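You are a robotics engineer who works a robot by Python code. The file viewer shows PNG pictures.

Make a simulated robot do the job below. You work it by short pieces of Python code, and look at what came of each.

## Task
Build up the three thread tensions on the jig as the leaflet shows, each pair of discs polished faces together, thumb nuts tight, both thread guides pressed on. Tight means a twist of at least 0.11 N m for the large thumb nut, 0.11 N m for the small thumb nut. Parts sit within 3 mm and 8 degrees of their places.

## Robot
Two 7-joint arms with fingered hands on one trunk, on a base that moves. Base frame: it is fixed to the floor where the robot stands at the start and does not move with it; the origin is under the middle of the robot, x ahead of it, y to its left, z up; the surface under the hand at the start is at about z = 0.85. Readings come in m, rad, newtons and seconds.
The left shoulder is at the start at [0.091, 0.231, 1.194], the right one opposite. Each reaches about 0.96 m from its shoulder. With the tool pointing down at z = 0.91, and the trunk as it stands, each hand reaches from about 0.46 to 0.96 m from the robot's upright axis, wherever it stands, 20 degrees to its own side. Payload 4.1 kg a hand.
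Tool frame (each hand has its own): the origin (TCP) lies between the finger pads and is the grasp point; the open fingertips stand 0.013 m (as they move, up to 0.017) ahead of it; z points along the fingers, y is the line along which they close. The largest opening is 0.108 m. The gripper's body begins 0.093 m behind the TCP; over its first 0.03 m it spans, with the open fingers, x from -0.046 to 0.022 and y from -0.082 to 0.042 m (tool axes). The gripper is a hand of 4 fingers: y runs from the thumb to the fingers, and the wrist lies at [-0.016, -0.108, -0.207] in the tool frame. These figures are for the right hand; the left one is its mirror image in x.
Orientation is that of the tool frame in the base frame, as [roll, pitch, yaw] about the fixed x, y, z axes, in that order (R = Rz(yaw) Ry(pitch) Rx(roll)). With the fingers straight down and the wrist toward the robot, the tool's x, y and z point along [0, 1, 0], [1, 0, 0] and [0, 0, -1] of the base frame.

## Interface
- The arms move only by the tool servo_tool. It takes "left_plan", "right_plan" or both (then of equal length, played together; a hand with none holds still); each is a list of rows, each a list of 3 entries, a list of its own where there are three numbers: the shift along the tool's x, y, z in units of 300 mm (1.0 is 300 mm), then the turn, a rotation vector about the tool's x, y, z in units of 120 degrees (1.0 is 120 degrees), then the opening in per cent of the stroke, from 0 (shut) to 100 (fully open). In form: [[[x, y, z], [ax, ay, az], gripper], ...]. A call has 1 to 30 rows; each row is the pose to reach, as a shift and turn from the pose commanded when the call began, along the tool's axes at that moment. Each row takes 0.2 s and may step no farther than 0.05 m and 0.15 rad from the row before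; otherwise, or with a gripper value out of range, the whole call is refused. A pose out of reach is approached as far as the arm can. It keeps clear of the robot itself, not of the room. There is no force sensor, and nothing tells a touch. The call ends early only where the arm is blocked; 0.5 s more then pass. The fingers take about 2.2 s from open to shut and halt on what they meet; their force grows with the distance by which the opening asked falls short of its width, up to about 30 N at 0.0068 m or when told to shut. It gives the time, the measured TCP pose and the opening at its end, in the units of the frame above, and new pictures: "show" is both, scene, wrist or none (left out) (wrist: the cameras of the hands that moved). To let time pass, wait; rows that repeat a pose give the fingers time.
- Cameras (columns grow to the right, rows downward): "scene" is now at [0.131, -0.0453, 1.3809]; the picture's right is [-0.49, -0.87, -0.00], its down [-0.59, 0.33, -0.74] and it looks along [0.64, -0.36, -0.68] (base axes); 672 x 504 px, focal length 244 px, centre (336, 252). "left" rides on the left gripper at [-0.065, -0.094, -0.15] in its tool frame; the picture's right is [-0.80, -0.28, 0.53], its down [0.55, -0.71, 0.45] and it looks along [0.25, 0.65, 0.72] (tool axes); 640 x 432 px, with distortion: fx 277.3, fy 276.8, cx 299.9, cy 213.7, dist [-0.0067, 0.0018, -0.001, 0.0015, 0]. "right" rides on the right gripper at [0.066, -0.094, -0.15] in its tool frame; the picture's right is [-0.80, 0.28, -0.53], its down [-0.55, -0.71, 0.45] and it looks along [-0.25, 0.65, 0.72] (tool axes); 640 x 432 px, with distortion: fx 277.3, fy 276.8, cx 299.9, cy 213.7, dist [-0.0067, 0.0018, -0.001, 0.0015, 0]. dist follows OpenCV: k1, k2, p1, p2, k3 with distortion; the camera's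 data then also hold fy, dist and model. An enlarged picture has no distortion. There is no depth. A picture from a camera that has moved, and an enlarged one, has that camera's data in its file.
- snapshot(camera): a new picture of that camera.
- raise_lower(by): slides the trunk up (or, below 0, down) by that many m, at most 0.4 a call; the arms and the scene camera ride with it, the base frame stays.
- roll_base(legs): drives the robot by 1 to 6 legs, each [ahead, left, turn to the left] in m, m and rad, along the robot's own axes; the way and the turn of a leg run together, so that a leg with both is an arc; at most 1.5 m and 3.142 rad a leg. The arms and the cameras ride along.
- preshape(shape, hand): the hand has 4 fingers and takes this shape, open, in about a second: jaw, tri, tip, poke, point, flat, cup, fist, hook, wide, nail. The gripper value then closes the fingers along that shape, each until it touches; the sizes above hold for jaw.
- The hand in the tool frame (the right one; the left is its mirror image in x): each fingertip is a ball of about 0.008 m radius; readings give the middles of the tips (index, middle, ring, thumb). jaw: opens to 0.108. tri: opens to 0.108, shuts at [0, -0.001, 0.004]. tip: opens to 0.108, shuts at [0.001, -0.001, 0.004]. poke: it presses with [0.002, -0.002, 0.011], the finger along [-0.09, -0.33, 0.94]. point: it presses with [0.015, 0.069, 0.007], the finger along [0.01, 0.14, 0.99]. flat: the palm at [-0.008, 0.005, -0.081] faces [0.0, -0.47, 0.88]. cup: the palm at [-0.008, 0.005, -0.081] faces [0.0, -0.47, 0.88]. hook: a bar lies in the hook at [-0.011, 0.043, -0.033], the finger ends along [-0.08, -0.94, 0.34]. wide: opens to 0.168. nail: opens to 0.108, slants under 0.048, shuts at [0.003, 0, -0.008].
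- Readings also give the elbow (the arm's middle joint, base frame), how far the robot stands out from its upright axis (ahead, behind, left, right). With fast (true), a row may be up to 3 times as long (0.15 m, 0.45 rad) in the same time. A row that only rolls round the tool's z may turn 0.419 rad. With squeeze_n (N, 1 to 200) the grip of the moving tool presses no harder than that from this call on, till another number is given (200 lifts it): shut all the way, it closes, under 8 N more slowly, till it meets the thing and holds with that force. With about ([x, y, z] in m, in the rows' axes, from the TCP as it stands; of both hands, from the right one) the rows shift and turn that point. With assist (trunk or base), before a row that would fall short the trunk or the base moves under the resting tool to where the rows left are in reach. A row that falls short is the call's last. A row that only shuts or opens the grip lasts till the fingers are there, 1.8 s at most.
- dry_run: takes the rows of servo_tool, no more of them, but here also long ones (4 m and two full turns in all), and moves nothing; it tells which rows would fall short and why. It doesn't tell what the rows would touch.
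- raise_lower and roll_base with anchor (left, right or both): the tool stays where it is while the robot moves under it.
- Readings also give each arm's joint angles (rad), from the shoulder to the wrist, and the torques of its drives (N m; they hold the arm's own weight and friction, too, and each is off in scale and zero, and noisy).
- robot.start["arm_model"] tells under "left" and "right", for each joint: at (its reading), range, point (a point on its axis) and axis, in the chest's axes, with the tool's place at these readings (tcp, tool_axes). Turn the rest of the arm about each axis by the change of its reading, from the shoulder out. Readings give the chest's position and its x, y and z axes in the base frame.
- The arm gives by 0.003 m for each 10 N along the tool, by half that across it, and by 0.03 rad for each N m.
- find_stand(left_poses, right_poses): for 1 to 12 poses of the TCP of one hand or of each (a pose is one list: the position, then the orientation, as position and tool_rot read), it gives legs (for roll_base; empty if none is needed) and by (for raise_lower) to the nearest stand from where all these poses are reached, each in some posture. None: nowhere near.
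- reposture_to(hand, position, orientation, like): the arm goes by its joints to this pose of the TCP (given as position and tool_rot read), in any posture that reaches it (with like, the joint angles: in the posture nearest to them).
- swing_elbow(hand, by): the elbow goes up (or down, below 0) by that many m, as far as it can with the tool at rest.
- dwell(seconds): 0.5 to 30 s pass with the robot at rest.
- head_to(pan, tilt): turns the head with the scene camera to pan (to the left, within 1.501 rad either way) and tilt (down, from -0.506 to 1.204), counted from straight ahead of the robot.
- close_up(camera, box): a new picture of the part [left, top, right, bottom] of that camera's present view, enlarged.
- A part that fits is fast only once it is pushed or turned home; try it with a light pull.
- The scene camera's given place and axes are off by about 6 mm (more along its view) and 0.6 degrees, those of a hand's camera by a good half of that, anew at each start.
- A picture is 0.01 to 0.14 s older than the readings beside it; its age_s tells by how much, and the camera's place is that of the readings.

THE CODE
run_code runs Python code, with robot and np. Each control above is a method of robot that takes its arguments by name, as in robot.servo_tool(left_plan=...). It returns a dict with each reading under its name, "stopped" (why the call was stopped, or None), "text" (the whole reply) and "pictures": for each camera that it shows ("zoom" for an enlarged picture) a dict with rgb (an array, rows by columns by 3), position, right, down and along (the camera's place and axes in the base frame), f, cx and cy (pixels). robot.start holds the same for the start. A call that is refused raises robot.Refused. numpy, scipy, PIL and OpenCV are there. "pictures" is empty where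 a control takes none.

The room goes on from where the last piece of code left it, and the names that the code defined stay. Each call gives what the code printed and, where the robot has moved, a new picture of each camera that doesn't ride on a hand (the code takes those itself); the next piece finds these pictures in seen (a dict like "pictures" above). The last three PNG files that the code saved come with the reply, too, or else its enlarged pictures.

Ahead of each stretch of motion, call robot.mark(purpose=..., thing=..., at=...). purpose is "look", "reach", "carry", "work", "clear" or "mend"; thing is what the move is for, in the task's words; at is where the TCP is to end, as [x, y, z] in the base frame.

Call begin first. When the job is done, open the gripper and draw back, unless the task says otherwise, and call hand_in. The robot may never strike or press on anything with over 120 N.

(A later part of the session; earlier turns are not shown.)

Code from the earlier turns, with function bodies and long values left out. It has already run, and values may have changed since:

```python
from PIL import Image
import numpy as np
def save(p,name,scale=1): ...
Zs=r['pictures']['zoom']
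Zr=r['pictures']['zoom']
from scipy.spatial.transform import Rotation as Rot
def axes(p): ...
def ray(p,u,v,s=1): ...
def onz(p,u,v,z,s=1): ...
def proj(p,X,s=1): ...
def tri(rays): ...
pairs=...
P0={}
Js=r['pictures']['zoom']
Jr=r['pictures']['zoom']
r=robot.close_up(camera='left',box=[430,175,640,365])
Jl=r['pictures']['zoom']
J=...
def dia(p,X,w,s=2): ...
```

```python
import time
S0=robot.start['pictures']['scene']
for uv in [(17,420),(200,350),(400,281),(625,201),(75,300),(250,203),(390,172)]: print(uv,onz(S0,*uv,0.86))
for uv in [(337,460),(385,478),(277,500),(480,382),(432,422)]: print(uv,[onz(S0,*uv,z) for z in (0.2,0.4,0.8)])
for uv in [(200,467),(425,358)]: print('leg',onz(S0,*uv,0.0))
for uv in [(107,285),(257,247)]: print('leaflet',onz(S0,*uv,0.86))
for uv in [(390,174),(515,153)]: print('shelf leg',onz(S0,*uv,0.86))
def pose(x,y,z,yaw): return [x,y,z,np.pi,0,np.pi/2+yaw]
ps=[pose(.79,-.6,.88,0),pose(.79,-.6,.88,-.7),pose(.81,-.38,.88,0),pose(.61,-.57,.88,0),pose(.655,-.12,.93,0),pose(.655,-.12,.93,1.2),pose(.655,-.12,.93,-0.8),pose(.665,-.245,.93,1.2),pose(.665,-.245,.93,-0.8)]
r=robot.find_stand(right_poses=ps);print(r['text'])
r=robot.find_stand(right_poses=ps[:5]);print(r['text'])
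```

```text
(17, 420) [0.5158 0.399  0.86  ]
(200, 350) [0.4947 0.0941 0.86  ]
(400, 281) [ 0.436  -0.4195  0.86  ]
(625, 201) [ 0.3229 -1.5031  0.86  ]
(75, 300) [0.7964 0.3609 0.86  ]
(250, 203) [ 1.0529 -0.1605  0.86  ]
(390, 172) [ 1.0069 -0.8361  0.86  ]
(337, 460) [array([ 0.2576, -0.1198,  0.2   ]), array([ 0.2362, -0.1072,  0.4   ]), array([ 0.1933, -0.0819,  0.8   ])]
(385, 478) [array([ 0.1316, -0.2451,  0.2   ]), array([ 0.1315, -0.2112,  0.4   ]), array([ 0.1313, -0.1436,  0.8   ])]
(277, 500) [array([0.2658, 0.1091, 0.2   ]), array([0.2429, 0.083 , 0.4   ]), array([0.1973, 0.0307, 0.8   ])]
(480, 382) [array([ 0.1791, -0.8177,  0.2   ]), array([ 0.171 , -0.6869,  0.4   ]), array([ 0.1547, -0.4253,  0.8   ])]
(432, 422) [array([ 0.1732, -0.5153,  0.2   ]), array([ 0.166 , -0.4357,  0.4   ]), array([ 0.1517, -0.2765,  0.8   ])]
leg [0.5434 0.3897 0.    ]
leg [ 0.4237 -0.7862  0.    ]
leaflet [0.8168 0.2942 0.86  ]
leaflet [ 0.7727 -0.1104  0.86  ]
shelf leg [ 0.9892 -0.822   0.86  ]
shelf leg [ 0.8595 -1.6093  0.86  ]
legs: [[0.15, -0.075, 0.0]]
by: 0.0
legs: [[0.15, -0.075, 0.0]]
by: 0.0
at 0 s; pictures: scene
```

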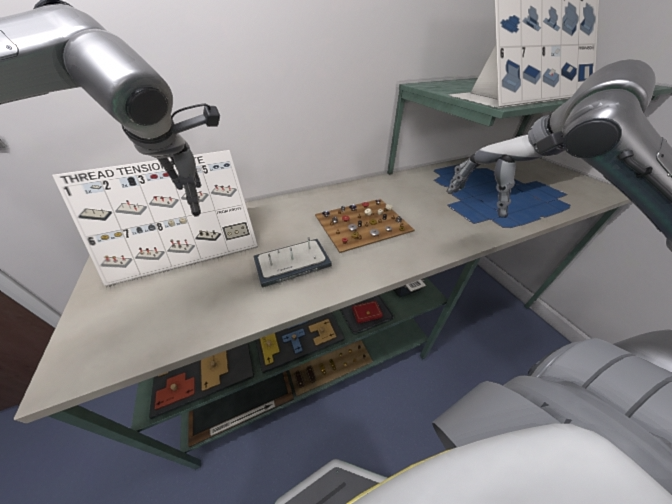

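```python
from scipy.optimize import least_squares
AM=robot.start['arm_model']
def fk(hand,q,full=False):
    m=AM[hand];R=np.eye(3);t=np.zeros(3);pts=[];axs=[]
    for i in range(7):
        a=np.array(m['axis'][i]);a=a/np.linalg.norm(a);p=np.array(m['point'][i])
        pts.append(R@p+t);axs.append(R@a)
        Ri=Rot.from_rotvec(a*(q[i]-m['at'][i])).as_matrix()
        t=R@(p-Ri@p)+t;R=R@Ri
    T=np.array(m['tool_axes']).T
    U,_,V=np.linalg.svd(T);T=U@V
    out=(R@np.array(m['tcp'])+t,R@T)
    return out+(np.array(pts),np.array(axs)) if full else out
def Rdown(yaw): return Rot.from_euler('xyz',[np.pi,0,np.pi/2+yaw]).as_matrix()
def ik(hand,p,R,q0,it=60,marg=0.03):
    rg=np.array(AM[hand]['range']);q=np.array(q0,float)
    for k in range(it):
        x,Rr,pts,axs=fk(hand,q,True)
        e=np.r_[p-x,0.3*Rot.from_matrix(R@Rr.T).as_rotvec()]
        if np.linalg.norm(e)<2e-4: break
        Jm=np.vstack([np.cross(axs,x-pts).T,0.3*axs.T])
        for _ in range(3):
            dq=Jm.T@np.linalg.solve(Jm@Jm.T+1e-4*np.eye(6),e)
            bad=((q+dq<rg[:,0]+marg)&(dq<0)&(q<rg[:,0]+marg+1e-6))|((q+dq>rg[:,1]-marg)&(dq>0)&(q>rg[:,1]-marg-1e-6))
            if not bad.any(): break
            Jm[:,bad]=0
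        dq*=min(1,0.3/np.abs(dq).max()) if np.abs(dq).max()>0 else 0
        q=np.clip(q+dq,rg[:,0]+marg,rg[:,1]-marg)
    return q,np.linalg.norm(e)
def yawrange(hand,p,chest,heading=0):
    Rc=Rot.from_euler('z',heading).as_matrix();pc=Rc.T@(np.array(p)-chest)
    best=None
    for y0 in (0.5,1.0,0,1.5):
        q,e=ik(hand,pc,Rc.T@Rdown(y0),AM[hand]['at'],150)
        if e<1e-3: best=y0;break
    if best is None: return None
    out=[]
    for s in(-1,1):
        qq=q.copy();y=best
        while abs(y)<4:
            q2,e=ik(hand,pc,Rc.T@Rdown(y+s*.1),qq,25)
            if e>1e-3: break
            qq=q2;y+=s*.1
        out.append(round(y,1))
    return out
pts={'A':(.655,-.12,.93),'C':(.665,-.245,.93),'bluS':(.79,-.6,.885),'bluL1':(.81,-.38,.885),'brS':(.615,-.57,.875),'redS':(.65,-.365,.88)}
for bx,by,dz in [(0,0,0),(.12,-.075,0),(.12,-.075,.1),(.12,-.075,-.1),(.12,-.2,0),(.12,-.2,.1),(.12,0.05,0)]:
    print(bx,by,dz,{k:yawrange('right',p,np.array([bx+.005,by,1.1685+dz])) for k,p in pts.items()})
```

```text
0 0 0 {'A': [-1.6, 4.0], 'C': [-2.5, 3.8], 'bluS': [-1.5, 0.2], 'bluL1': [-1.7, 1.0], 'brS': [-2.7, 1.9], 'redS': [-2.1, 3.6]}
0.12 -0.075 0 {'A': None, 'C': [-1.3, 4.0], 'bluS': [-2.8, 1.6], 'bluL1': [-2.1, 3.5], 'brS': [-2.1, 3.7], 'redS': [-1.5, 4.0]}
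0.12 -0.075 0.1 {'A': None, 'C': [-1.3, 4.0], 'bluS': [-2.6, 1.4], 'bluL1': [-2.7, 2.4], 'brS': [-4.0, 3.7], 'redS': [-2.0, 4.0]}
0.12 -0.075 -0.1 {'A': None, 'C': [0.1, 1.4], 'bluS': [-2.9, 1.7], 'bluL1': [-2.7, 3.4], 'brS': [-2.1, 3.7], 'redS': [-1.5, 4.0]}
0.12 -0.2 0 {'A': None, 'C': None, 'bluS': [-2.3, 3.4], 'bluL1': [-1.9, 3.7], 'brS': [-1.6, 4.0], 'redS': [-1.2, 4.0]}
0.12 -0.2 0.1 {'A': None, 'C': None, 'bluS': [-2.9, 2.3], 'bluL1': [-2.5, 2.7], 'brS': [-4.0, 4.0], 'redS': [-1.4, 4.0]}
0.12 0.05 0 {'A': [-1.2, 4.0], 'C': [-1.5, 4.0], 'bluS': [-2.3, 0.8], 'bluL1': [-2.9, 2.0], 'brS': [-2.5, 3.2], 'redS': [-1.9, 3.9]}
at 0 s; pictures: none, as the robot has not moved
```

```python
from scipy.spatial.transform import Slerp
ST=dict(robot.start)
def upd(r):
    for k,v in r.items():
        if k not in('pictures',): ST[k]=v
    return r
def meas(h): return np.array(ST[h+'_position'],float),Rot.from_euler('xyz',ST[h+'_tool_rot']).as_matrix()
MNT={}
for h,p in(('left',Jl),('right',Jr)):
    t,R=meas(h);MNT[h]=(R.T@(p['position']-t),R.T@axes(p));print(h,MNT[h])
def camof(h,t,R):
    A=R@MNT[h][1];return dict(position=t+R@MNT[h][0],right=A[:,0],down=A[:,1],along=A[:,2],f=277.,cx=299.9,cy=213.7)
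tg=np.array([P0[k] for k in('A_top','B_top','C_top','p1_top','p2_top')]);tg[0]=[.657,-.122,.93]
for psi in(-.4,-.6,-.8,-1.0):
  for cam in([.53,.10,1.07],[.55,.14,1.07]):
    R=Rdown(psi);t=np.array(cam)-R@MNT['left'][0]
    q,e=ik('left',t-np.array([.115,-.04,1.1685]),R,AM['left']['at'],200)
    print(psi,t,proj(camof('left',t,R),tg).round().astype(int).tolist(),q.round(2),round(e,4))
L0=robot.snapshot(camera='left')['pictures']['left'];print({k:v for k,v in L0.items() if k!='rgb'})
print(tri([ray(S0,230,150),ray(L0,481,50,1.5)]))
```

```text
left (array([-0.0645, -0.093 , -0.1514]), array([[-0.7982,  0.5492,  0.2473],
       [-0.2828, -0.7042,  0.6512],
       [ 0.5319,  0.4499,  0.7174]]))
right (array([ 0.0652, -0.0924, -0.1507]), array([[-0.7983, -0.5482, -0.2494],
       [ 0.2816, -0.7058,  0.6501],
       [-0.5323,  0.4488,  0.7178]]))
-0.4 [0.6408 0.1232 0.9186] [[500, -22], [564, -86], [586, -143], [477, -2], [669, -111]] [ 1.34  1.22 -1.37  2.14 -2.11  0.98 -2.13] 0.0
-0.4 [0.6608 0.1632 0.9186] [[570, -73], [639, -142], [658, -199], [529, -40], [752, -169]] [ 1.3   1.3  -1.36  2.07 -2.03  0.88 -2.29] 0.0
-0.6 [0.6432 0.1007 0.9186] [[422, 14], [462, -39], [470, -81], [406, 32], [537, -61]] [ 1.32  1.19 -1.35  2.08 -2.01  0.87 -2.39] 0.0
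-0.6 [0.6632 0.1407 0.9186] [[469, -29], [509, -82], [513, -122], [443, -2], [585, -103]] [ 1.28  1.27 -1.35  2.   -1.9   0.79 -2.57] 0.0
-0.8 [0.6411 0.0782 0.9186] [[362, 49], [388, 3], [388, -31], [350, 65], [446, -18]] [ 1.31  1.15 -1.35  2.02 -1.87  0.8  -2.67] 0.0
-0.8 [0.6611 0.1182 0.9186] [[396, 10], [420, -33], [416, -64], [377, 34], [476, -52]] [ 1.27  1.23 -1.34  1.95 -1.74  0.74 -2.87] 0.0
-1.0 [0.6345 0.0566 0.9186] [[313, 83], [330, 42], [325, 14], [305, 98], [377, 20]] [ 1.29  1.11 -1.34  1.97 -1.72  0.76 -2.96] 0.0
-1.0 [0.6545 0.0966 0.9186] [[338, 48], [353, 10], [345, -15], [325, 69], [397, -9]] [ 1.62  1.2  -1.81  1.95 -1.63  0.47 -2.97] 0.0274
{'position': array([ 0.5822, -0.0728,  1.2736]), 'right': array([-0.284 , -0.7972, -0.5328]), 'down': array([-0.7055,  0.55  , -0.447 ]), 'along': array([ 0.6493,  0.2489, -0.7186]), 'f': 277.3, 'cx': 299.9, 'cy': 213.7, 'fy': 276.8, 'dist': array([-0.0067,  0.0018, -0.001 ,  0.0015,  0.    ]), 'model': 'radial', 'age_s': 0.032}
(array([ 1.0216, -0.1402,  1.0841]), [np.float64(0.0008489086650610594), np.float64(0.0008489086650609634)])
at 0 s; pictures: none, as the robot has not moved
```

```python
rng=np.random.default_rng(0);res=[]
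tg2=np.vstack([tg,tg[:3]-[0,0,.045],tg[:3]+[0,0,.04]])
handpts=np.array([[0,.07,.01],[0,-.07,.01],[.05,.078,-.06],[-.025,.078,-.06],[.05,-.07,-.1],[-.065,-.094,-.15],[.016,-.108,-.207]])
for i in range(4000):
    az=np.radians(rng.uniform(100,120));d=rng.uniform(.28,.36)
    cam=np.array([.651+d*np.cos(az),-.183+d*np.sin(az),rng.uniform(1.03,1.10)])
    psi=rng.uniform(-1.0,0);rv=rng.uniform(-.6,.6,2)
    R=Rdown(psi)@Rot.from_rotvec([rv[0],rv[1],0]).as_matrix();t=cam-R@MNT['left'][0]
    uv=proj(camof('left',t,R),tg2)
    if uv[:,0].min()<350 or uv[:,0].max()>610 or uv[:,1].min()<25 or uv[:,1].max()>400: continue
    H=t+handpts@R.T
    if H[:,2].min()<.91 or H[:,0].max()>.74: continue
    cl=np.linalg.norm(H[:,:2]-[.657,-.122],axis=1).min()
    if cl<.17: continue
    q,e=ik('left',t-np.array([.115,-.04,1.1685]),R,AM['left']['at'],60,marg=.2)
    if e>1e-3: continue
    res.append((np.linalg.norm(rv)+2*d-2*cl,psi,rv,t,cam,cl,q,uv[1]))
res.sort(key=lambda x:x[0])
for x in res[:8]: print(*[np.round(a,3) for a in x])
```

```text
0.776 -0.558 [-0.393 -0.221] [0.661 0.103 0.977] [0.519 0.151 1.092] 0.196 [ 1.205  1.39  -1.261  2.17  -2.242  0.446 -2.11 ] [512.901 132.116]
0.813 -0.256 [ 0.021 -0.542] [0.641 0.115 0.934] [0.56  0.16  1.099] 0.219 [ 1.065  1.348 -1.226  2.004 -1.673  0.55  -2.304] [540.562 130.389]
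0.862 -0.437 [-0.017 -0.518] [0.613 0.087 0.921] [0.534 0.144 1.083] 0.176 [ 1.057  1.303 -1.255  2.035 -1.642  0.516 -2.469] [460.746 100.638]
0.889 -0.336 [-0.065 -0.532] [0.586 0.081 0.937] [0.495 0.134 1.094] 0.176 [ 1.088  1.36  -1.232  2.221 -2.001  0.545 -1.982] [456.224 122.806]
0.914 -0.597 [-0.557 -0.042] [0.655 0.091 0.982] [0.489 0.131 1.064] 0.176 [ 0.755  1.254 -0.723  2.312 -2.492  0.704 -2.224] [517.343 124.994]
0.969 -0.527 [-0.578 -0.208] [0.644 0.078 1.011] [0.483 0.127 1.097] 0.175 [ 0.6    1.15  -0.471  2.313 -2.34   0.77  -2.299] [516.254 191.361]
at 0 s; pictures: none, as the robot has not moved
```

```python
CMD={h:meas(h) for h in('left','right')}
GR={'left':100.,'right':100.}
def pct(w): return float(np.clip(w/0.108*100,0,100))
def rows_for(h,poses,grips):
    t0,R0=CMD[h];out=[]
    for (t,R),g in zip(poses,grips):
        out.append([(R0.T@(t-t0)/0.3).tolist(),(Rot.from_matrix(R0.T@R).as_rotvec()/np.radians(120)).tolist(),float(g)])
    return out
def path(h,wps,v=0.035,w=0.12,rnd=0.03,ease=True,start=None):
    """wps: list of (t,R). Rounded corners, eased ends; v m/row, w rad/row."""
    K=[start or CMD[h]]+[(np.array(t,float),R) for t,R in wps]
    T=np.array([k[0] for k in K]);Rs=Rot.from_matrix(np.array([k[1] for k in K]))
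    dense=[];par=[]
    def lin(a,b,pa,pb,n=40):
        for s in np.linspace(0,1,n): dense.append(a+(b-a)*s);par.append(pa+(pb-pa)*s)
    cur=T[0];pc=0.
    for i in range(1,len(T)):
        if i<len(T)-1:
            l0=np.linalg.norm(T[i]-T[i-1]);l1=np.linalg.norm(T[i+1]-T[i])
            f0=min(.5,rnd/max(l0,1e-6));f1=min(.5,rnd/max(l1,1e-6))
            a=T[i]+(T[i-1]-T[i])*f0;b=T[i]+(T[i+1]-T[i])*f1
            lin(cur,a,pc,i-f0)
            for s in np.linspace(0,1,30):
                dense.append((1-s)**2*a+2*s*(1-s)*T[i]+s*s*b);par.append((1-s)**2*(i-f0)+2*s*(1-s)*i+s*s*(i+f1))
            cur=b;pc=i+f1
        else: lin(cur,T[i],pc,i)
    dense=np.array(dense);par=np.clip(np.array(par),0,len(T)-1);sl=Slerp(np.arange(len(T)),Rs);Rd=sl(par)
    c=np.maximum(np.linalg.norm(np.diff(dense,axis=0),axis=1)/v,(Rd[:-1].inv()*Rd[1:]).magnitude()/w);c=np.r_[0,np.cumsum(c+1e-9)]
    L=c[-1];n=max(1,int(np.ceil(L)))
    if ease and L>1.5:
        n=int(np.ceil(L+1.4));wt=np.ones(n);wt[0]=.5;wt[-1]=.35
        if n>3: wt[-2]=.75
    else: wt=np.ones(n)
    s=np.cumsum(wt)/wt.sum()*L
    return [(np.array([np.interp(x,c,dense[:,j]) for j in range(3)]),sl(min(np.interp(x,c,par),len(T)-1)).as_matrix()) for x in s]
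def run(h,poses,grip=None,dry=False,**kw):
    n=len(poses)
    if grip is None: gs=[GR[h]]*n
    elif np.isscalar(grip): gs=[grip]*n
    else: gs=list(grip)
    if dry:
        r=robot.dry_run(**{h+'_plan':rows_for(h,poses[:30],gs[:30])});return r
    for i in range(0,n,30):
        r=upd(robot.servo_tool(**{h+'_plan':rows_for(h,poses[i:i+30],gs[i:i+30])},**kw))
        if r['stopped']:
            print('STOPPED',r['stopped']);CMD[h]=meas(h);GR[h]=gs[min(n,i+30)-1];raise RuntimeError(r['text'])
        CMD[h]=poses[min(n,i+30)-1];GR[h]=gs[min(n,i+30)-1]
    return r
def rep(h='right'):
    t,R=meas(h);print(h,'t=%.1f'%ST['time_s'],'pos',t,'err mm',((t-CMD[h][0])*1e3).round(1),'rot err',Rot.from_matrix(R@CMD[h][1].T).as_rotvec().round(3),'grip',ST[h+'_grip_width'],'q',ST[h+'_joint angles'])
RL=Rdown(-.45)@Rot.from_rotvec([-.15,-.45,0]).as_matrix();tL=np.array([.54,.135,1.075])-RL@MNT['left'][0]
print(tL,proj(camof('left',tL,RL),tg2).round().tolist(),(tL+handpts@RL.T))
SH=np.array([.11,-.04,0])
pl=path('left',[(tL-SH,RL)]);print(len(pl),run('left',pl,dry=True)['text'])
```

```text
[0.6425 0.0805 0.9258] [[451.0, 136.0], [489.0, 116.0], [500.0, 93.0], [429.0, 143.0], [540.0, 129.0], [443.0, 174.0], [478.0, 154.0], [490.0, 129.0], [460.0, 94.0], [500.0, 76.0], [511.0, 55.0]] [[0.7053 0.048  0.927 ]
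 [0.5786 0.104  0.9068]
 [0.7377 0.1163 0.9688]
 [0.706  0.0566 1.0013]
 [0.6061 0.1937 0.983 ]
 [0.5388 0.1344 1.0738]
 [0.5636 0.2303 1.0874]]
10 every row is in reach
left fingertips at the last pose, as now bent (base frame): [[0.582, 0.088, 0.935], [0.591, 0.103, 0.927], [0.599, 0.119, 0.923], [0.479, 0.151, 0.912]]
at 0 s; pictures: scene
```

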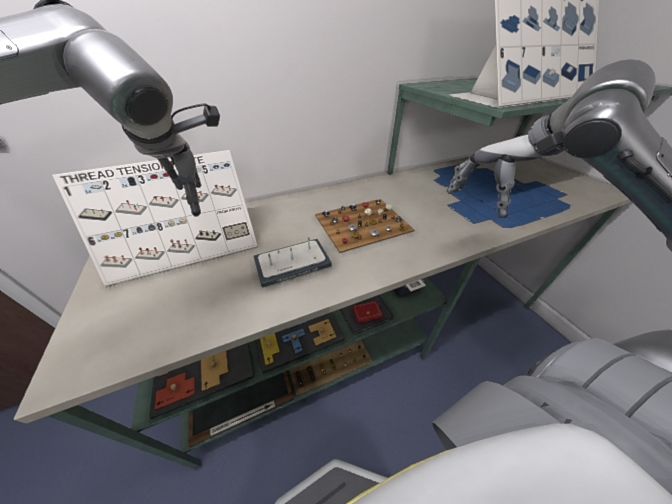

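```python
robot.mark(purpose='look',thing='studs on the jig (left hand out of the way, its camera on the studs)',at=(tL-SH).tolist())
r=run('left',pl);rep('left')
robot.mark(purpose='reach',thing='thread guide (stand within reach of jig and parts)',at=[0.509,-0.583,1.099])
r=upd(robot.roll_base(legs=[[.11,-.04,0]]));print(r['text'])
for h in CMD: CMD[h]=meas(h)
save(robot.snapshot(camera='left')['pictures']['left'],'a.png',1.5)
save(robot.snapshot(camera='right')['pictures']['right'],'b.png',1.5)
```

```text
left t=3.0 pos [0.5321 0.1256 0.9262] err mm [-0.4  5.1  0.4] rot err [0.002 0.003 0.002] grip 0.1075 q [1.086, 1.302, -1.253, 2.037, -1.841, 0.457, -2.346]
time_s: 4.9
left_position: [0.6429, 0.086, 0.9256]
left_tool_rot: [2.977, 0.448, 1.086]
left_grip_width: 0.1075
left_shape: jaw
left_fingertips: [[-0.0086, 0.0615, 0.0033], [0.0097, 0.062, 0.0042], [0.0274, 0.0618, 0.0], [0.0071, -0.0608, 0.0016]]
left_joint angles: [1.084, 1.304, -1.251, 2.04, -1.848, 0.456, -2.339]
left_joint torques: [18.45, 8.15, 13.15, -0.52, 0.91, -1.02, 0.0]
left_elbow: [0.4118, 0.5159, 1.1732]
right_position: [0.5104, -0.5818, 1.1001]
right_tool_rot: [-3.139, -0.001, 1.572]
right_grip_width: 0.1077
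right_shape: jaw
right_fingertips: [[0.0088, 0.0612, 0.0036], [-0.0098, 0.0622, 0.0043], [-0.0283, 0.0616, 0.0007], [-0.0067, -0.0614, 0.0019]]
right_joint angles: [-0.396, 1.335, 0.951, 2.297, 1.499, -1.548, 0.45]
right_joint torques: [2.35, 17.05, 10.59, 0.79, -0.77, 0.55, -0.01]
right_elbow: [0.1225, -0.6551, 1.1122]
trunk travel left (down, up): [-0.675, 0.265]
robot x, y, heading: [0.1115, -0.0385, 0.0]
stands out: [0.616, 0.289, 0.633, 0.686]
chest position: [0.1133, -0.0419, 1.1683]
chest axes: [[1.0, 0.0013, -0.002], [-0.0013, 1.0, 0.0007], [0.002, -0.0007, 1.0]]
head pan, tilt: [-0.508, 0.738]
at 5 s; pictures: scene, a.png, b.png
```

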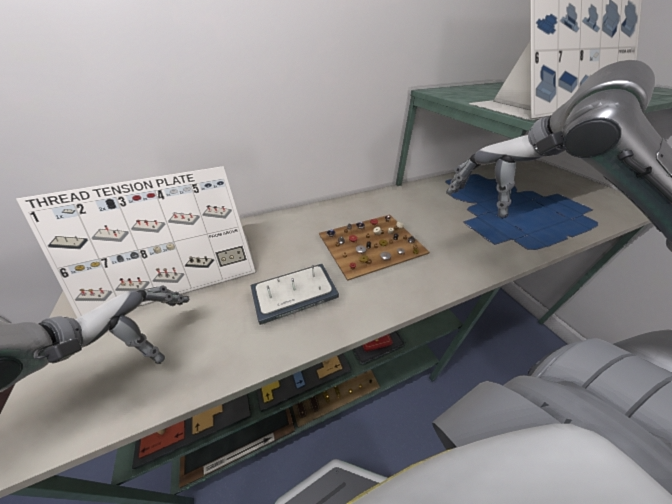

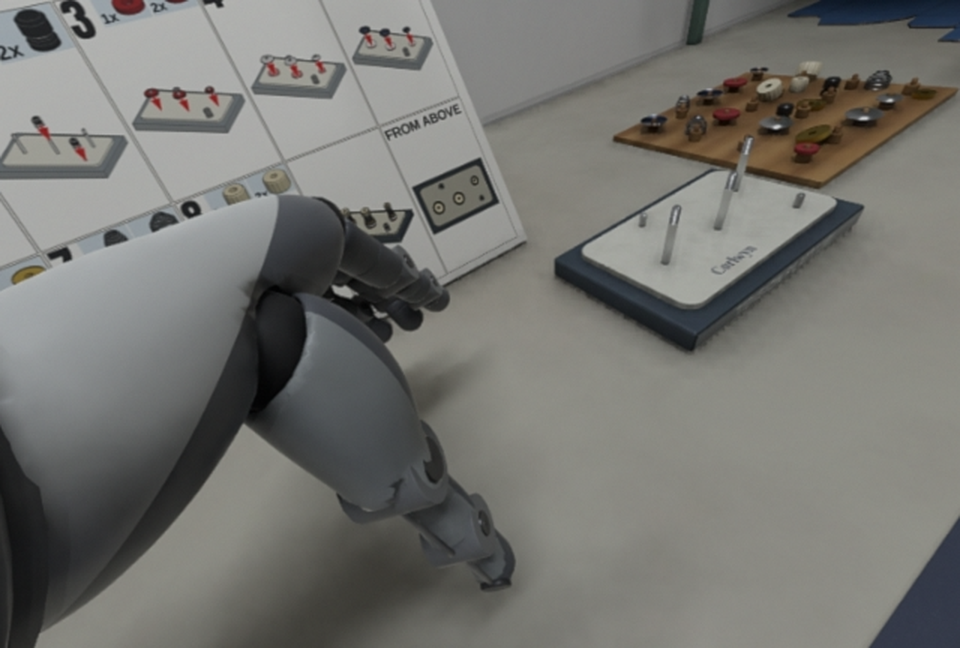

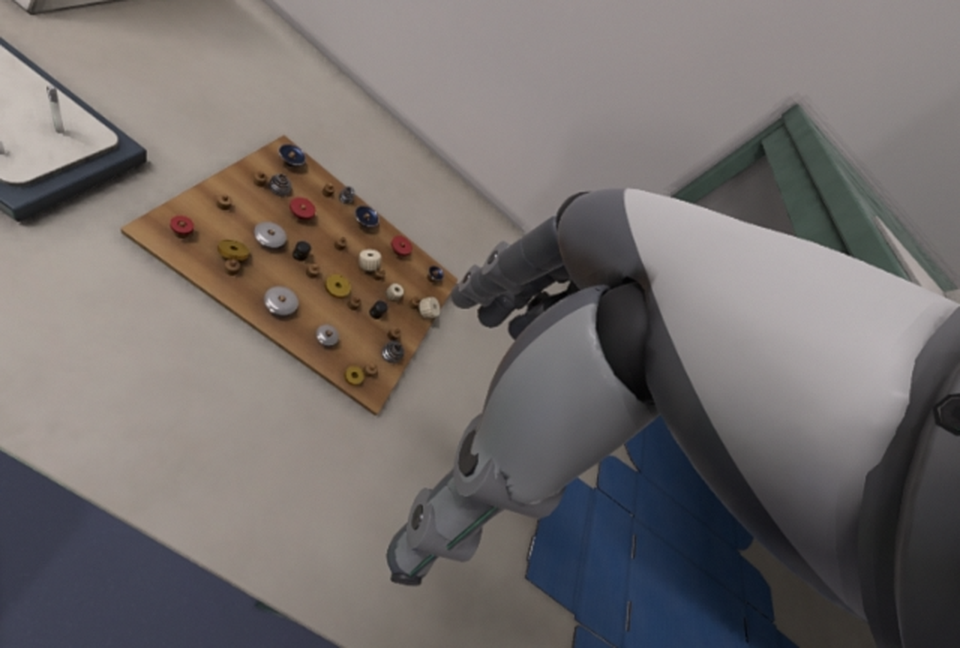

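```python
import cv2,pickle
V={}
def zoom(cam,box,name=None):
    p=robot.close_up(camera=cam,box=[int(round(b)) for b in box])['pictures']['zoom'];p['cam']=cam;p['stamp']=(cam,ST['time_s'])
    if cam!='scene': p['tool']=meas(cam)
    if name: V[name]=p
    return p
V.update(s0b=Zs,r0b=Zr,s0j=Js,r0j=Jr,l0j=Jl)
for k,p in V.items(): p['cam']={'s':'scene','r':'right','l':'left'}[k[0]];p['stamp']=(p['cam'],0.0)
save(zoom('scene',[318,205,430,289],'s1b'),'a.png',2)
save(zoom('right',[75,85,315,280],'r1b'),'b.png',2)
save(zoom('left',[400,30,640,130],'l1b'),'c.png',2)
zoom('scene',[240,245,352,329],'s1j');zoom('left',[410,85,560,205],'l1j');zoom('right',[0,40,110,150],'r1j')
for k in('s1b','r1b','l1b'):print(V[k]['position'],V[k]['f'])
```

```text
[ 0.2408 -0.083   1.3811] 1466.1
[ 0.4177 -0.5175  1.2515] 614.1
[0.5392 0.1395 1.0775] 739.0
at 5 s; pictures: a.png, b.png, c.png
```

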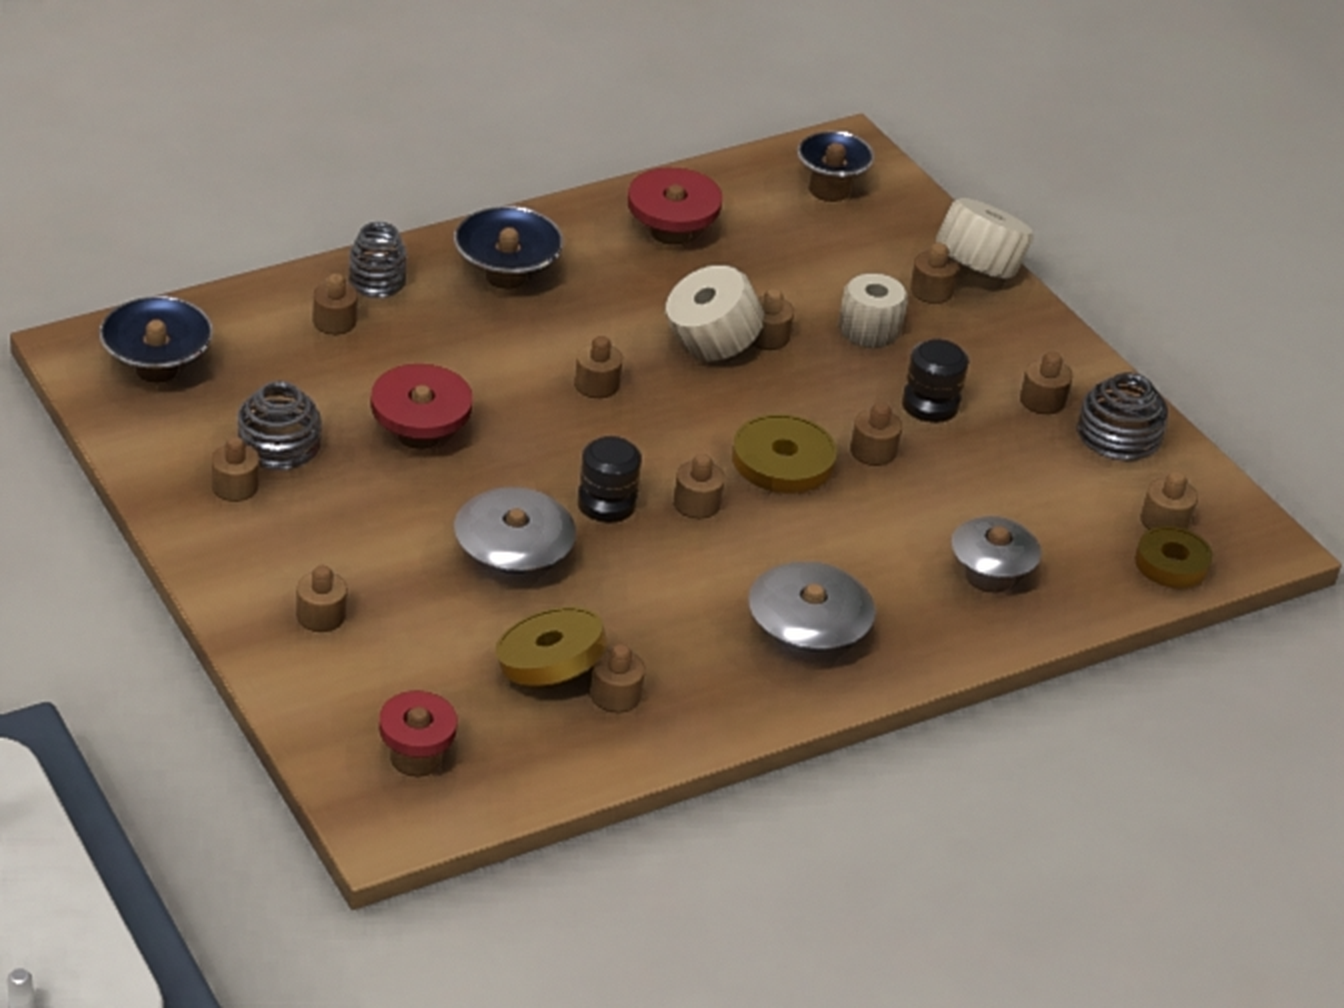

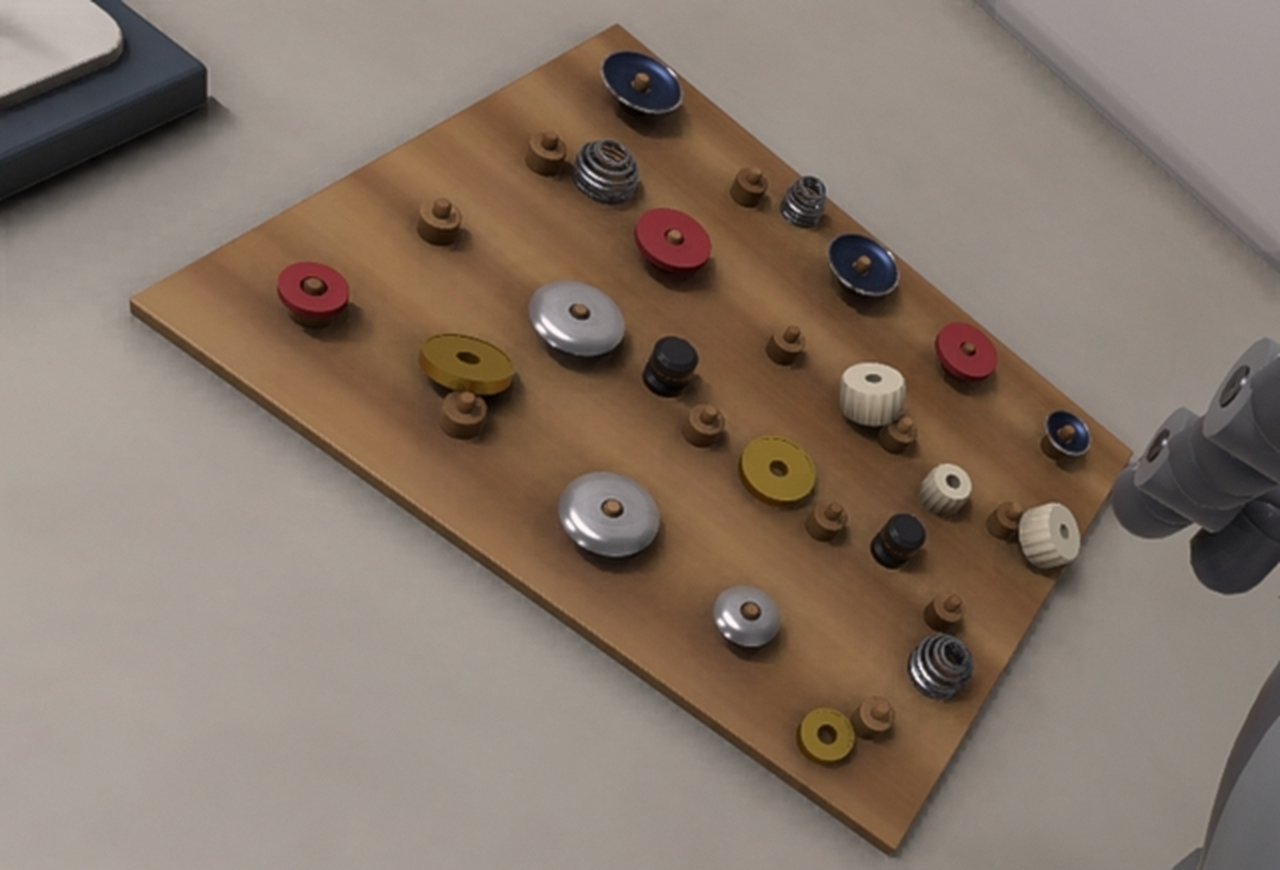

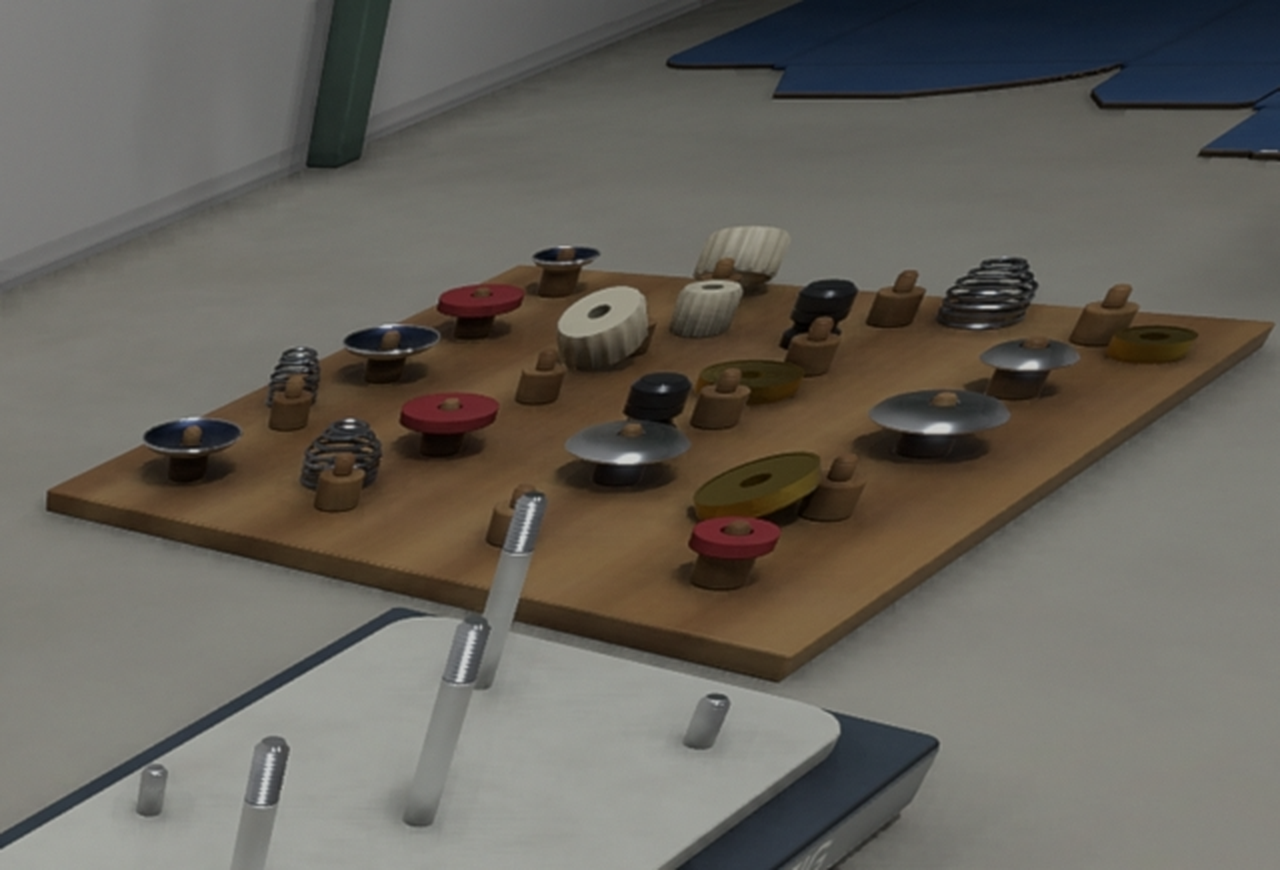

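```python
OBS={}  # (view,landmark)->(u,v,sigma px)
def addobs(view,d,s=2,sig=1.0):
    for k,uv in d.items():
        if uv is not None: OBS[(view,k)]=(uv[0]/s,uv[1]/s,sig)
addobs('s0b',{k:v[0] for k,v in pairs.items()});addobs('r0b',{k:v[1] for k,v in pairs.items()})
addobs('s0b',dict(c_fr=(846,200),nutL2=(957,277),sprL2=(1073,416)))
for i,vn in enumerate(('s0j','r0j','l0j')): addobs(vn,{k:v[i] for k,v in J.items()})
addobs('s1b',dict(c_nl=(354,894),c_fl=(11,336),c_nr=(1339,566),c_fr=(864,113),redS=(419,714),peg_a=(322,572),silL1=(517,515),silL2=(815,592),silS=(999,534),redL1=(422,392),redL2=(676,191),bluL1=(156,326),bluL2=(509,234),bluS=(836,150),g1=(611,451),g2=(940,354),brL2=(785,447),brL1=(549,638),brS=(1176,551),nutS=(877,290),nutL1=(705,295),nutL2=(995,214),sprS=(379,230),sprL1=(278,391),sprL2=(1133,382),p2_top=(20,975)))
addobs('r1b',dict(c_nl=(131,301),c_fl=(617,24),c_nr=(892,848),c_fr=(1133,453),redS=(314,284),peg_a=(443,205),silL1=(580,310),silL2=(612,507),silS=(751,610),redL1=(675,235),redL2=(969,347),bluL1=(643,80),bluL2=(864,262),bluS=(1068,432),g1=(675,352),g2=(905,529),brL2=(778,468),brL1=(468,358),brS=(828,734),nutS=(953,482),nutL1=(873,379),nutL2=(1064,532),sprS=(813,186),sprL1=(614,152),sprL2=(955,654)))
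addobs('l1b',dict(c_nl=(793,657),c_fl=(50,493),c_nr=(1275,323),c_fr=(520,265),redS=(741,524),peg_a=(526,488),silL1=(633,423),silL2=(947,394),silS=(1039,339),redL1=(452,400),redL2=(484,289),bluL1=(193,428),bluL2=(393,334),bluS=(568,250),g1=(662,380),g2=(829,286),brL2=(752,375),brL1=(758,480),brS=(1157,336),nutS=(714,286),nutL1=(599,312),sprS=(299,352),sprL1=(350,425),sprL2=(1010,261),A_top=(273,741),B_top=(476,620),C_top=(533,495),p1_top=(155,769),p2_top=(717,698),B_bot=(418,818),p1_bot=(149,809),p2_bot=(700,741),C_bot=(480,683)))
LM=dict(P0);LM.update(c_fr=np.array([.82,-.63,.868]),nutL2=np.array([.74,-.62,.888]),sprL2=np.array([.66,-.6,.888]))
CAL={c:np.zeros(6) for c in('scene','left','right')};NZ={}
def cor(p,cal=None,nz=None):
    c=CAL[p['cam']] if cal is None else cal
    if nz is None: nz=NZ.get(p['stamp'],np.zeros(6))
    A=axes(p);U,_,W=np.linalg.svd(A);A=U@W
    pos=np.array(p['position'])+A@c[:3]+nz[:3];A=Rot.from_rotvec(nz[3:]).as_matrix()@A@Rot.from_rotvec(c[3:]).as_matrix()
    q=dict(p);q.update(position=pos,right=A[:,0],down=A[:,1],along=A[:,2]);return q
EXTRA=[]
def BA(verbose=True):
    from scipy.sparse import lil_matrix
    views=sorted({v for v,_ in OBS});lms=sorted({l for _,l in OBS});stamps=sorted({V[v]['stamp'] for v in views});cams=['scene','left','right']
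    x0=np.concatenate([CAL[c] for c in cams]+[NZ.get(s,np.zeros(6)) for s in stamps]+[LM[l] for l in lms])
    ns=len(stamps);li={l:i for i,l in enumerate(lms)}
    byv={v:[(l,o) for (vv,l),o in OBS.items() if vv==v] for v in views}
    arr={v:(np.array([li[l] for l,_ in byv[v]]),np.array([o for _,o in byv[v]])) for v in views}
    def un(x): return {c:x[6*i:6*i+6] for i,c in enumerate(cams)},{s:x[18+6*i:24+6*i] for i,s in enumerate(stamps)},x[18+6*ns:].reshape(-1,3)
    def f(x,split=False):
        cal,nz,X=un(x);out=[];d={}
        for v in views:
            idx,o=arr[v];e=(proj(cor(V[v],cal[V[v]['cam']],nz[V[v]['stamp']]),X[idx])-o[:,:2]);d[v]=e;e=e/o[:,2:]
            out.append((e/(1+(e**2).sum(1,keepdims=True)/6)**.25).ravel())
        if split: return d
        for c in cams: out.append(cal[c]/(np.array([.004,.004,.008,.008,.008,.008]) if c=='scene' else np.array([.0025,.0025,.004,.005,.005,.005])))
        for s in stamps: out.append(nz[s]/(np.array([.0003]*3+[.001]*3)*(2.5 if s[1]==0 else 1)))
        L={l:X[i] for l,i in li.items()}
        for k in('A','B','C','p1','p2'): out.append((L[k+'_top']-L[k+'_bot'])[:2]/.0003)
        for grp,sg in((['c_nl','c_fl','c_nr','c_fr'],.0002),(['A_bot','B_bot','C_bot','p1_bot','p2_bot'],.0002),(['redS','peg_a','silL1','silL2','silS','redL1','redL2','bluL1','bluL2','bluS'],.0003)):
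            z=np.array([L[g][2] for g in grp]);out.append((z-z.mean())/sg)
        for fn in EXTRA: out.append(np.atleast_1d(fn(L,cal)))
        return np.concatenate(out)
    s=least_squares(f,x0,x_scale=1e-3,method='lm',max_nfev=20000)
    cal,nz,X=un(s.x);CAL.update(cal);NZ.update(nz);LM.update({l:X[i] for l,i in li.items()})
    cov=np.linalg.inv(s.jac.T@s.jac);sd=np.sqrt(np.diag(cov))
    if verbose:
        for i,c in enumerate(cams): print(c,(cal[c]*1e3).round(1),'+-',(sd[6*i:6*i+6]*1e3).round(1))
        d=f(s.x,True);print({v:round(float(np.sqrt((d[v]**2).mean())),2) for v in views})
        for st in stamps: print(st,(nz[st]*1e3).round(1))
        print('lm sd',(sd[18+6*ns:].reshape(-1,3).mean(0)*1e3).round(2))
BA()
for k in sorted(LM): print(k,LM[k])
```

```text
scene [-2.6 -1.1 -2.4  4.7 -5.3 -0.5] +- [2.3 2.  2.8 2.5 3.  2.4]
left [-1.   0.7  1.5 -5.  -1.3  3. ] +- [1.8 1.8 2.1 1.7 2.5 2.3]
right [-0.3  0.9  0.9 -5.3 -1.4 -1.7] +- [1.9 1.9 2.3 2.9 2.9 2.5]
{'l0j': 0.52, 'l1b': 0.54, 'r0b': 0.5, 'r0j': 0.35, 'r1b': 0.34, 's0b': 0.34, 's0j': 0.39, 's1b': 0.3}
('left', 0.0) [-0.1  0.1  0.2  0.9  1.2  0.5]
('left', 4.9) [ 0. -0. -0.  0. -0. -0.]
('right', 0.0) [-0.  -0.2  0.2 -0.6 -0.7  0.3]
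('right', 4.9) [-0.   0.  -0.   0.   0.3 -0.1]
('scene', 0.0) [ 0.   0.1  0.2 -0.  -0.  -0.2]
('scene', 4.9) [ 0.   0.  -0.   0.  -0.1  0.1]
lm sd [2.1  1.93 1.92]
A_bot [ 0.6587 -0.1185  0.8815]
A_top [ 0.6586 -0.1185  0.9259]
B_bot [ 0.6526 -0.1801  0.8815]
B_top [ 0.6525 -0.18    0.9261]
C_bot [ 0.6703 -0.2441  0.8815]
C_top [ 0.6702 -0.2439  0.9259]
bluL1 [ 0.8271 -0.3811  0.8784]
bluL2 [ 0.8161 -0.4923  0.8784]
bluS [ 0.8048 -0.6034  0.8782]
brL1 [ 0.6707 -0.4103  0.8737]
brL2 [ 0.7074 -0.5121  0.8686]
brS [ 0.6234 -0.5762  0.8684]
c_fl [ 0.8626 -0.3521  0.8622]
c_fr [ 0.835  -0.6403  0.8622]
c_nl [ 0.63   -0.3293  0.8622]
c_nr [ 0.6026 -0.6156  0.8623]
g1 [ 0.7165 -0.4596  0.8813]
g2 [ 0.7075 -0.5632  0.8812]
nutL1 [ 0.7611 -0.5224  0.8813]
nutL2 [ 0.7517 -0.62    0.8816]
nutS [ 0.7432 -0.5704  0.8775]
p1_bot [ 0.6995 -0.1536  0.8814]
p1_top [ 0.6994 -0.1535  0.892 ]
p2_bot [ 0.6224 -0.2395  0.8814]
p2_top [ 0.6225 -0.2395  0.8919]
peg_a [ 0.7154 -0.3702  0.8783]
redL1 [ 0.7658 -0.4311  0.8785]
redL2 [ 0.8106 -0.548   0.8784]
redS [ 0.6595 -0.3646  0.8784]
silL1 [ 0.71   -0.4258  0.8785]
silL2 [ 0.6486 -0.4758  0.8784]
silS [ 0.6432 -0.5315  0.8783]
sprL1 [ 0.7814 -0.395   0.8813]
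sprL2 [ 0.6714 -0.6012  0.8814]
sprS [ 0.8327 -0.4575  0.8814]
at 5 s; pictures: none, as the robot has not moved
```

```python
GI={'redS':(0,0),'silL2':(0,2),'silS':(0,3),'peg_a':(1,0),'silL1':(1,1),'redL1':(2,1),'bluL1':(3,0),'bluL2':(3,2),'redL2':(3,3),'bluS':(3,4)}
def grid():
    A=np.array([[1,*ij] for ij in GI.values()]);B=np.array([LM[k][:2] for k in GI]);M=np.linalg.lstsq(A,B,rcond=None)[0]
    return {(i,j):np.array([1,i,j])@M for i in range(4) for j in range(5)},M,B-A@M
PEG,M,e=grid();print(M,np.abs(e).max())
RAD=dict(redS=.0092,redL1=.0137,redL2=.0137,silL1=.0157,silL2=.0157,silS=.0114,bluL1=.0157,bluL2=.0157,bluS=.0114,g1=.0079,g2=.0079,brL1=.014,brL2=.014,brS=.0097,nutS=.0092,nutL1=.0125,nutL2=.0125,sprS=.0082,sprL1=.0113,sprL2=.0113)
ORDER=['g1','g2','redL1','redL2','redS','silL1','silL2','silS','bluL1','bluL2','bluS','brL1','brL2','brS','sprL1','sprL2','sprS','nutL1','nutL2','nutS']
def clear(k,yaw,left,shape='tri',ex=.005):
    c=LM[k][:2];y=np.array([np.cos(yaw),np.sin(yaw)]);x=np.array([-y[1],y[0]]);R=RAD[k]+.008
    F=[]
    for e in(0,ex):
        F.append(c-y*(R+e))
        if shape=='tri':
            d=np.sqrt(R*R-.0095**2)+e;F+=[c+y*d+x*.0095,c+y*d-x*.0095]
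        else: F.append(c+y*(R+e))
    F=np.array(F);ob=[(LM[o][:2],RAD[o]) for o in left if o!=k]+[(p,.0063) for p in PEG.values() if np.linalg.norm(p-c)>.004]
    return min(np.linalg.norm(F-p,axis=1).min()-r-.008 for p,r in ob)
ys=np.radians(np.arange(-60,151,15));print('yaw   ',' '.join('%4d'%np.degrees(y).round() for y in ys))
for i,k in enumerate(ORDER):
    for sh in('tri','tip'): print('%-6s'%k,' '.join('%4d'%round(clear(k,y,ORDER[i:],sh)*1e3) for y in ys),sh)
def ortho(p,z,x0,x1,y0,y1,res=.0003):
    xs=np.arange(x1,x0,-res);ys=np.arange(y1,y0,-res);X,Y=np.meshgrid(xs,ys,indexing='ij')
    uv=proj(cor(p),np.stack([X,Y,np.full_like(X,z)],-1))-.5
    return cv2.remap(p['rgb'],uv[...,0].astype('f4'),uv[...,1].astype('f4'),cv2.INTER_CUBIC)
im=ortho(V['r1b'],.872,.59,.87,-.65,-.32)
for k in RAD:
    c=(int((-.32-LM[k][1])/.0003),int((.87-LM[k][0])/.0003));cv2.circle(im,c,int(RAD[k]/.0003),(0,255,0),1);cv2.putText(im,k,(c[0]-25,c[1]-55),0,.6,(255,255,255),1)
for p in PEG.values(): cv2.circle(im,(int((-.32-p[1])/.0003),int((.87-p[0])/.0003)),21,(0,255,255),1)
Image.fromarray(im).save('a.png')
```

```text
[[ 0.6596 -0.3646]
 [ 0.0558 -0.0055]
 [-0.0055 -0.0556]] 0.00018424195743038663
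yaw     -60  -45  -30  -15    0   15   30   45   60   75   90  105  120  135  150
g1       -8   -3    2    7    7    3   -2   -7  -10   -9   -7   -6   -9   -9   -6 tri
g1       -8   -3    2    7    8    4   -2   -7  -10   -7   -9  -10   -8   -3    2 tip
g2       -6   -1    0    3    1   -1    0    0   -3   -7   -6   -2   -4   -7   -5 tri
g2       -6   -1    1   -2   -1    3    5    0   -2   -2   -4   -7   -6   -1    1 tip
redL1    12   16   10    6    6    2   -4   -6   -4   -4   -6   -3    3    8    6 tri
redL1    12   16   10    6    6    9    5   -2   -6   -6   -1    5   12   16   10 tip
redL2    12   11    9   10   14   18   13    8    6    7    8    6    8    9   11 tri
redL2    14   11    9   10   14   18   22   15   10    6    6    9   14   11    9 tip
redS      4    4    6   10   14   19   21   18   13    8    4    3    5    8   14 tri
redS      5    8   14   19   20   22   23   18   13    8    4    3    5    8   14 tip
silL1     5   -2   -7   -8   -3    4   11   17   14   14    8    3   -4   -8   -7 tri
silL1     5   -2   -7   -8   -3    4   11   17   18   14   13   12    5   -2   -7 tip
silL2    10   15   14   14   15   13   16   16   13    9    8   11   15   20   18 tri
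silL2    17   20   18   14   13   17   23   19   13    9    8   11   17   20   18 tip
silS     13   18   18   19   20   18   15   10    7    7   11   16   19   22   21 tri
silS     22   26   21   18   17   20   15   10    7    7   11   16   22   26   21 tip
bluL1    15   21   16    9    3    0    2    7   14   14   13   16   19   13    7 tri
bluL1    22   23   16    9    3    0    2    7   14   14   13   16   22   23   16 tip
bluL2    15   21   18   14   10    4   -3   -6   -3   -5   -5    0    6   12   14 tri
bluL2    16   22   18   14   13   13    6   -1   -6   -5    1    9   16   22   18 tip
bluS     24   26   21   17   13   11   12   15   18   19   20   18   19   19   15 tri
bluS     24   26   21   17   13   11   12   15   21   18   17   20   24   26   21 tip
brL1      4    1    3    2   -3   -8  -12   -9   -4    1    6    9    6    3   -1 tri
brL1      8    6    2    1   -3   -8  -12   -9   -4    1    6    6    8    6    2 tip
brL2     -4    2    8   10    8    8    3   -3   -9  -12   -6   -7  -10   -4    1 tri
brL2     -1    5   10    7    8    9    3   -3   -9  -12  -10   -8   -1    5   10 tip
brS     -11   -7   -7  -11  -13   -8   -4    1    5    5    1   -3   -7  -12  -12 tri
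brS      -7  -12  -12   -7   -3    1    5    9    9    5    1   -3   -7  -12  -12 tip
sprL1   -12   -8   -3    2    7   10    6    1   -4   -9  -12  -10   -6  -11  -12 tri
sprL1   -12   -8   -3    2    7    9   10    5    1    1   -4   -9  -12   -8   -3 tip
sprL2     5    0   -5   -9  -14   -7   -8  -14   -9   -4    1    5    0   -1    1 tri
sprL2     8    3   -1   -1   -5  -11  -11   -5    0    5   10   14    8    3   -1 tip
sprS    -12   -7   -2    3    7    9    4    0   -4   -8  -11   -8   -4   -9  -11 tri
sprS    -12   -7   -2    3    7   11   10    6    3    2   -3   -9  -12   -7   -2 tip
nutL1    -7   -2    3    8   10    6    1   -4  -10  -13   -8   -3   -3    1    7 tri
nutL1     3    7   12   14   10    6    1   -4  -10  -13   -8   -3    3    7   12 tip
nutL2    -6    0    5   10   10    5    0   -5  -11  -12   -7   -8  -12  -10   -5 tri
nutL2    -6    0    5   10   14   14    9    4   -1   -6  -11  -11   -6    0    5 tip
nutS     -7   -7   -3    1    4    0   -4   -5   -2   -2   -6   -8   -5    1    7 tri
nutS     -5    1    7   11   14   10    4   -1   -6   -6   -6   -8   -5    1    7 tip
at 5 s; pictures: a.png
```

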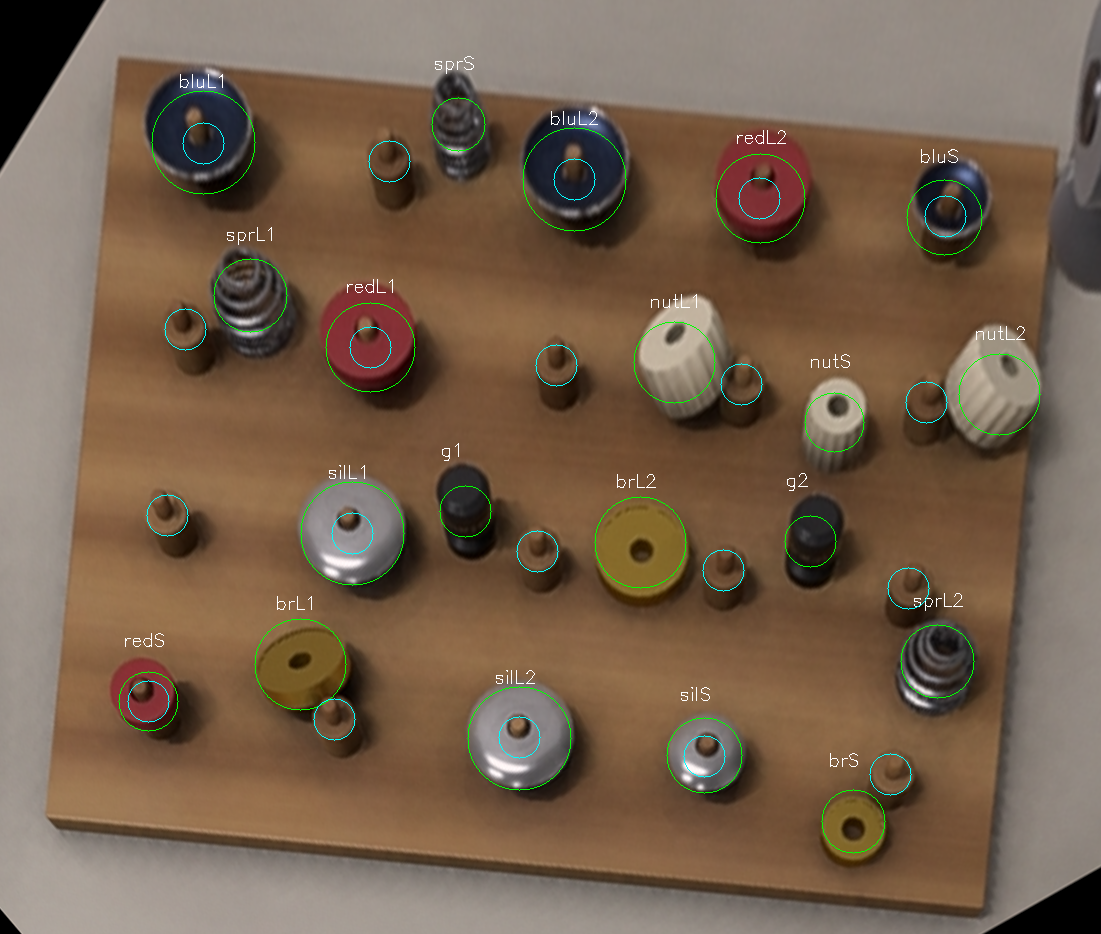

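```python
g=LM['g1'];tgt=np.array([g[0],g[1],.93]);Rg=Rdown(np.radians(-7))
pl=path('right',[(tgt+[-.02,-.01,.05],Rg),(tgt,Rg)]);print(len(pl),run('right',pl,dry=True)['text'])
robot.mark(purpose='reach',thing='thread guide',at=[g[0],g[1],.874])
r=upd(robot.preshape(shape='tri',hand='right'));print(r['right_fingertips'],r['right_grip_width'])
r=run('right',pl,pct(.028));rep();print(r['right_fingertips'],r['chest position'])
save(robot.snapshot(camera='right')['pictures']['right'],'a.png',2)
save(zoom('left',[440,0,640,135]),'b.png',1.5)
save(zoom('scene',[318,185,430,269]),'c.png',1.5)
```

```text
11 every row is in reach
right fingertips at the last pose, as now bent (base frame): [[0.779, -0.458, 0.927], [0.777, -0.477, 0.927], [0.775, -0.495, 0.931], [0.656, -0.459, 0.929]]
[[0.0098, 0.0609, 0.0036], [-0.0098, 0.0622, 0.0043], [-0.0267, -0.0079, -0.0539], [-0.0067, -0.0614, 0.0019]] 0.1055
right t=9.1 pos [ 0.7169 -0.4598  0.9287] err mm [ 0.4 -0.2 -1.3] rot err [-0.    -0.001  0.002] grip 0.0263 q [0.454, 1.318, -0.497, 2.121, 0.843, -1.237, 0.983]
[[0.0094, 0.0206, 0.0048], [-0.0098, 0.0208, 0.0041], [-0.0278, -0.008, -0.0593], [-0.001, -0.0228, 0.0036]] [0.1157, -0.0391, 1.1682]
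at 9 s; pictures: scene, a.png, b.png, c.png
```

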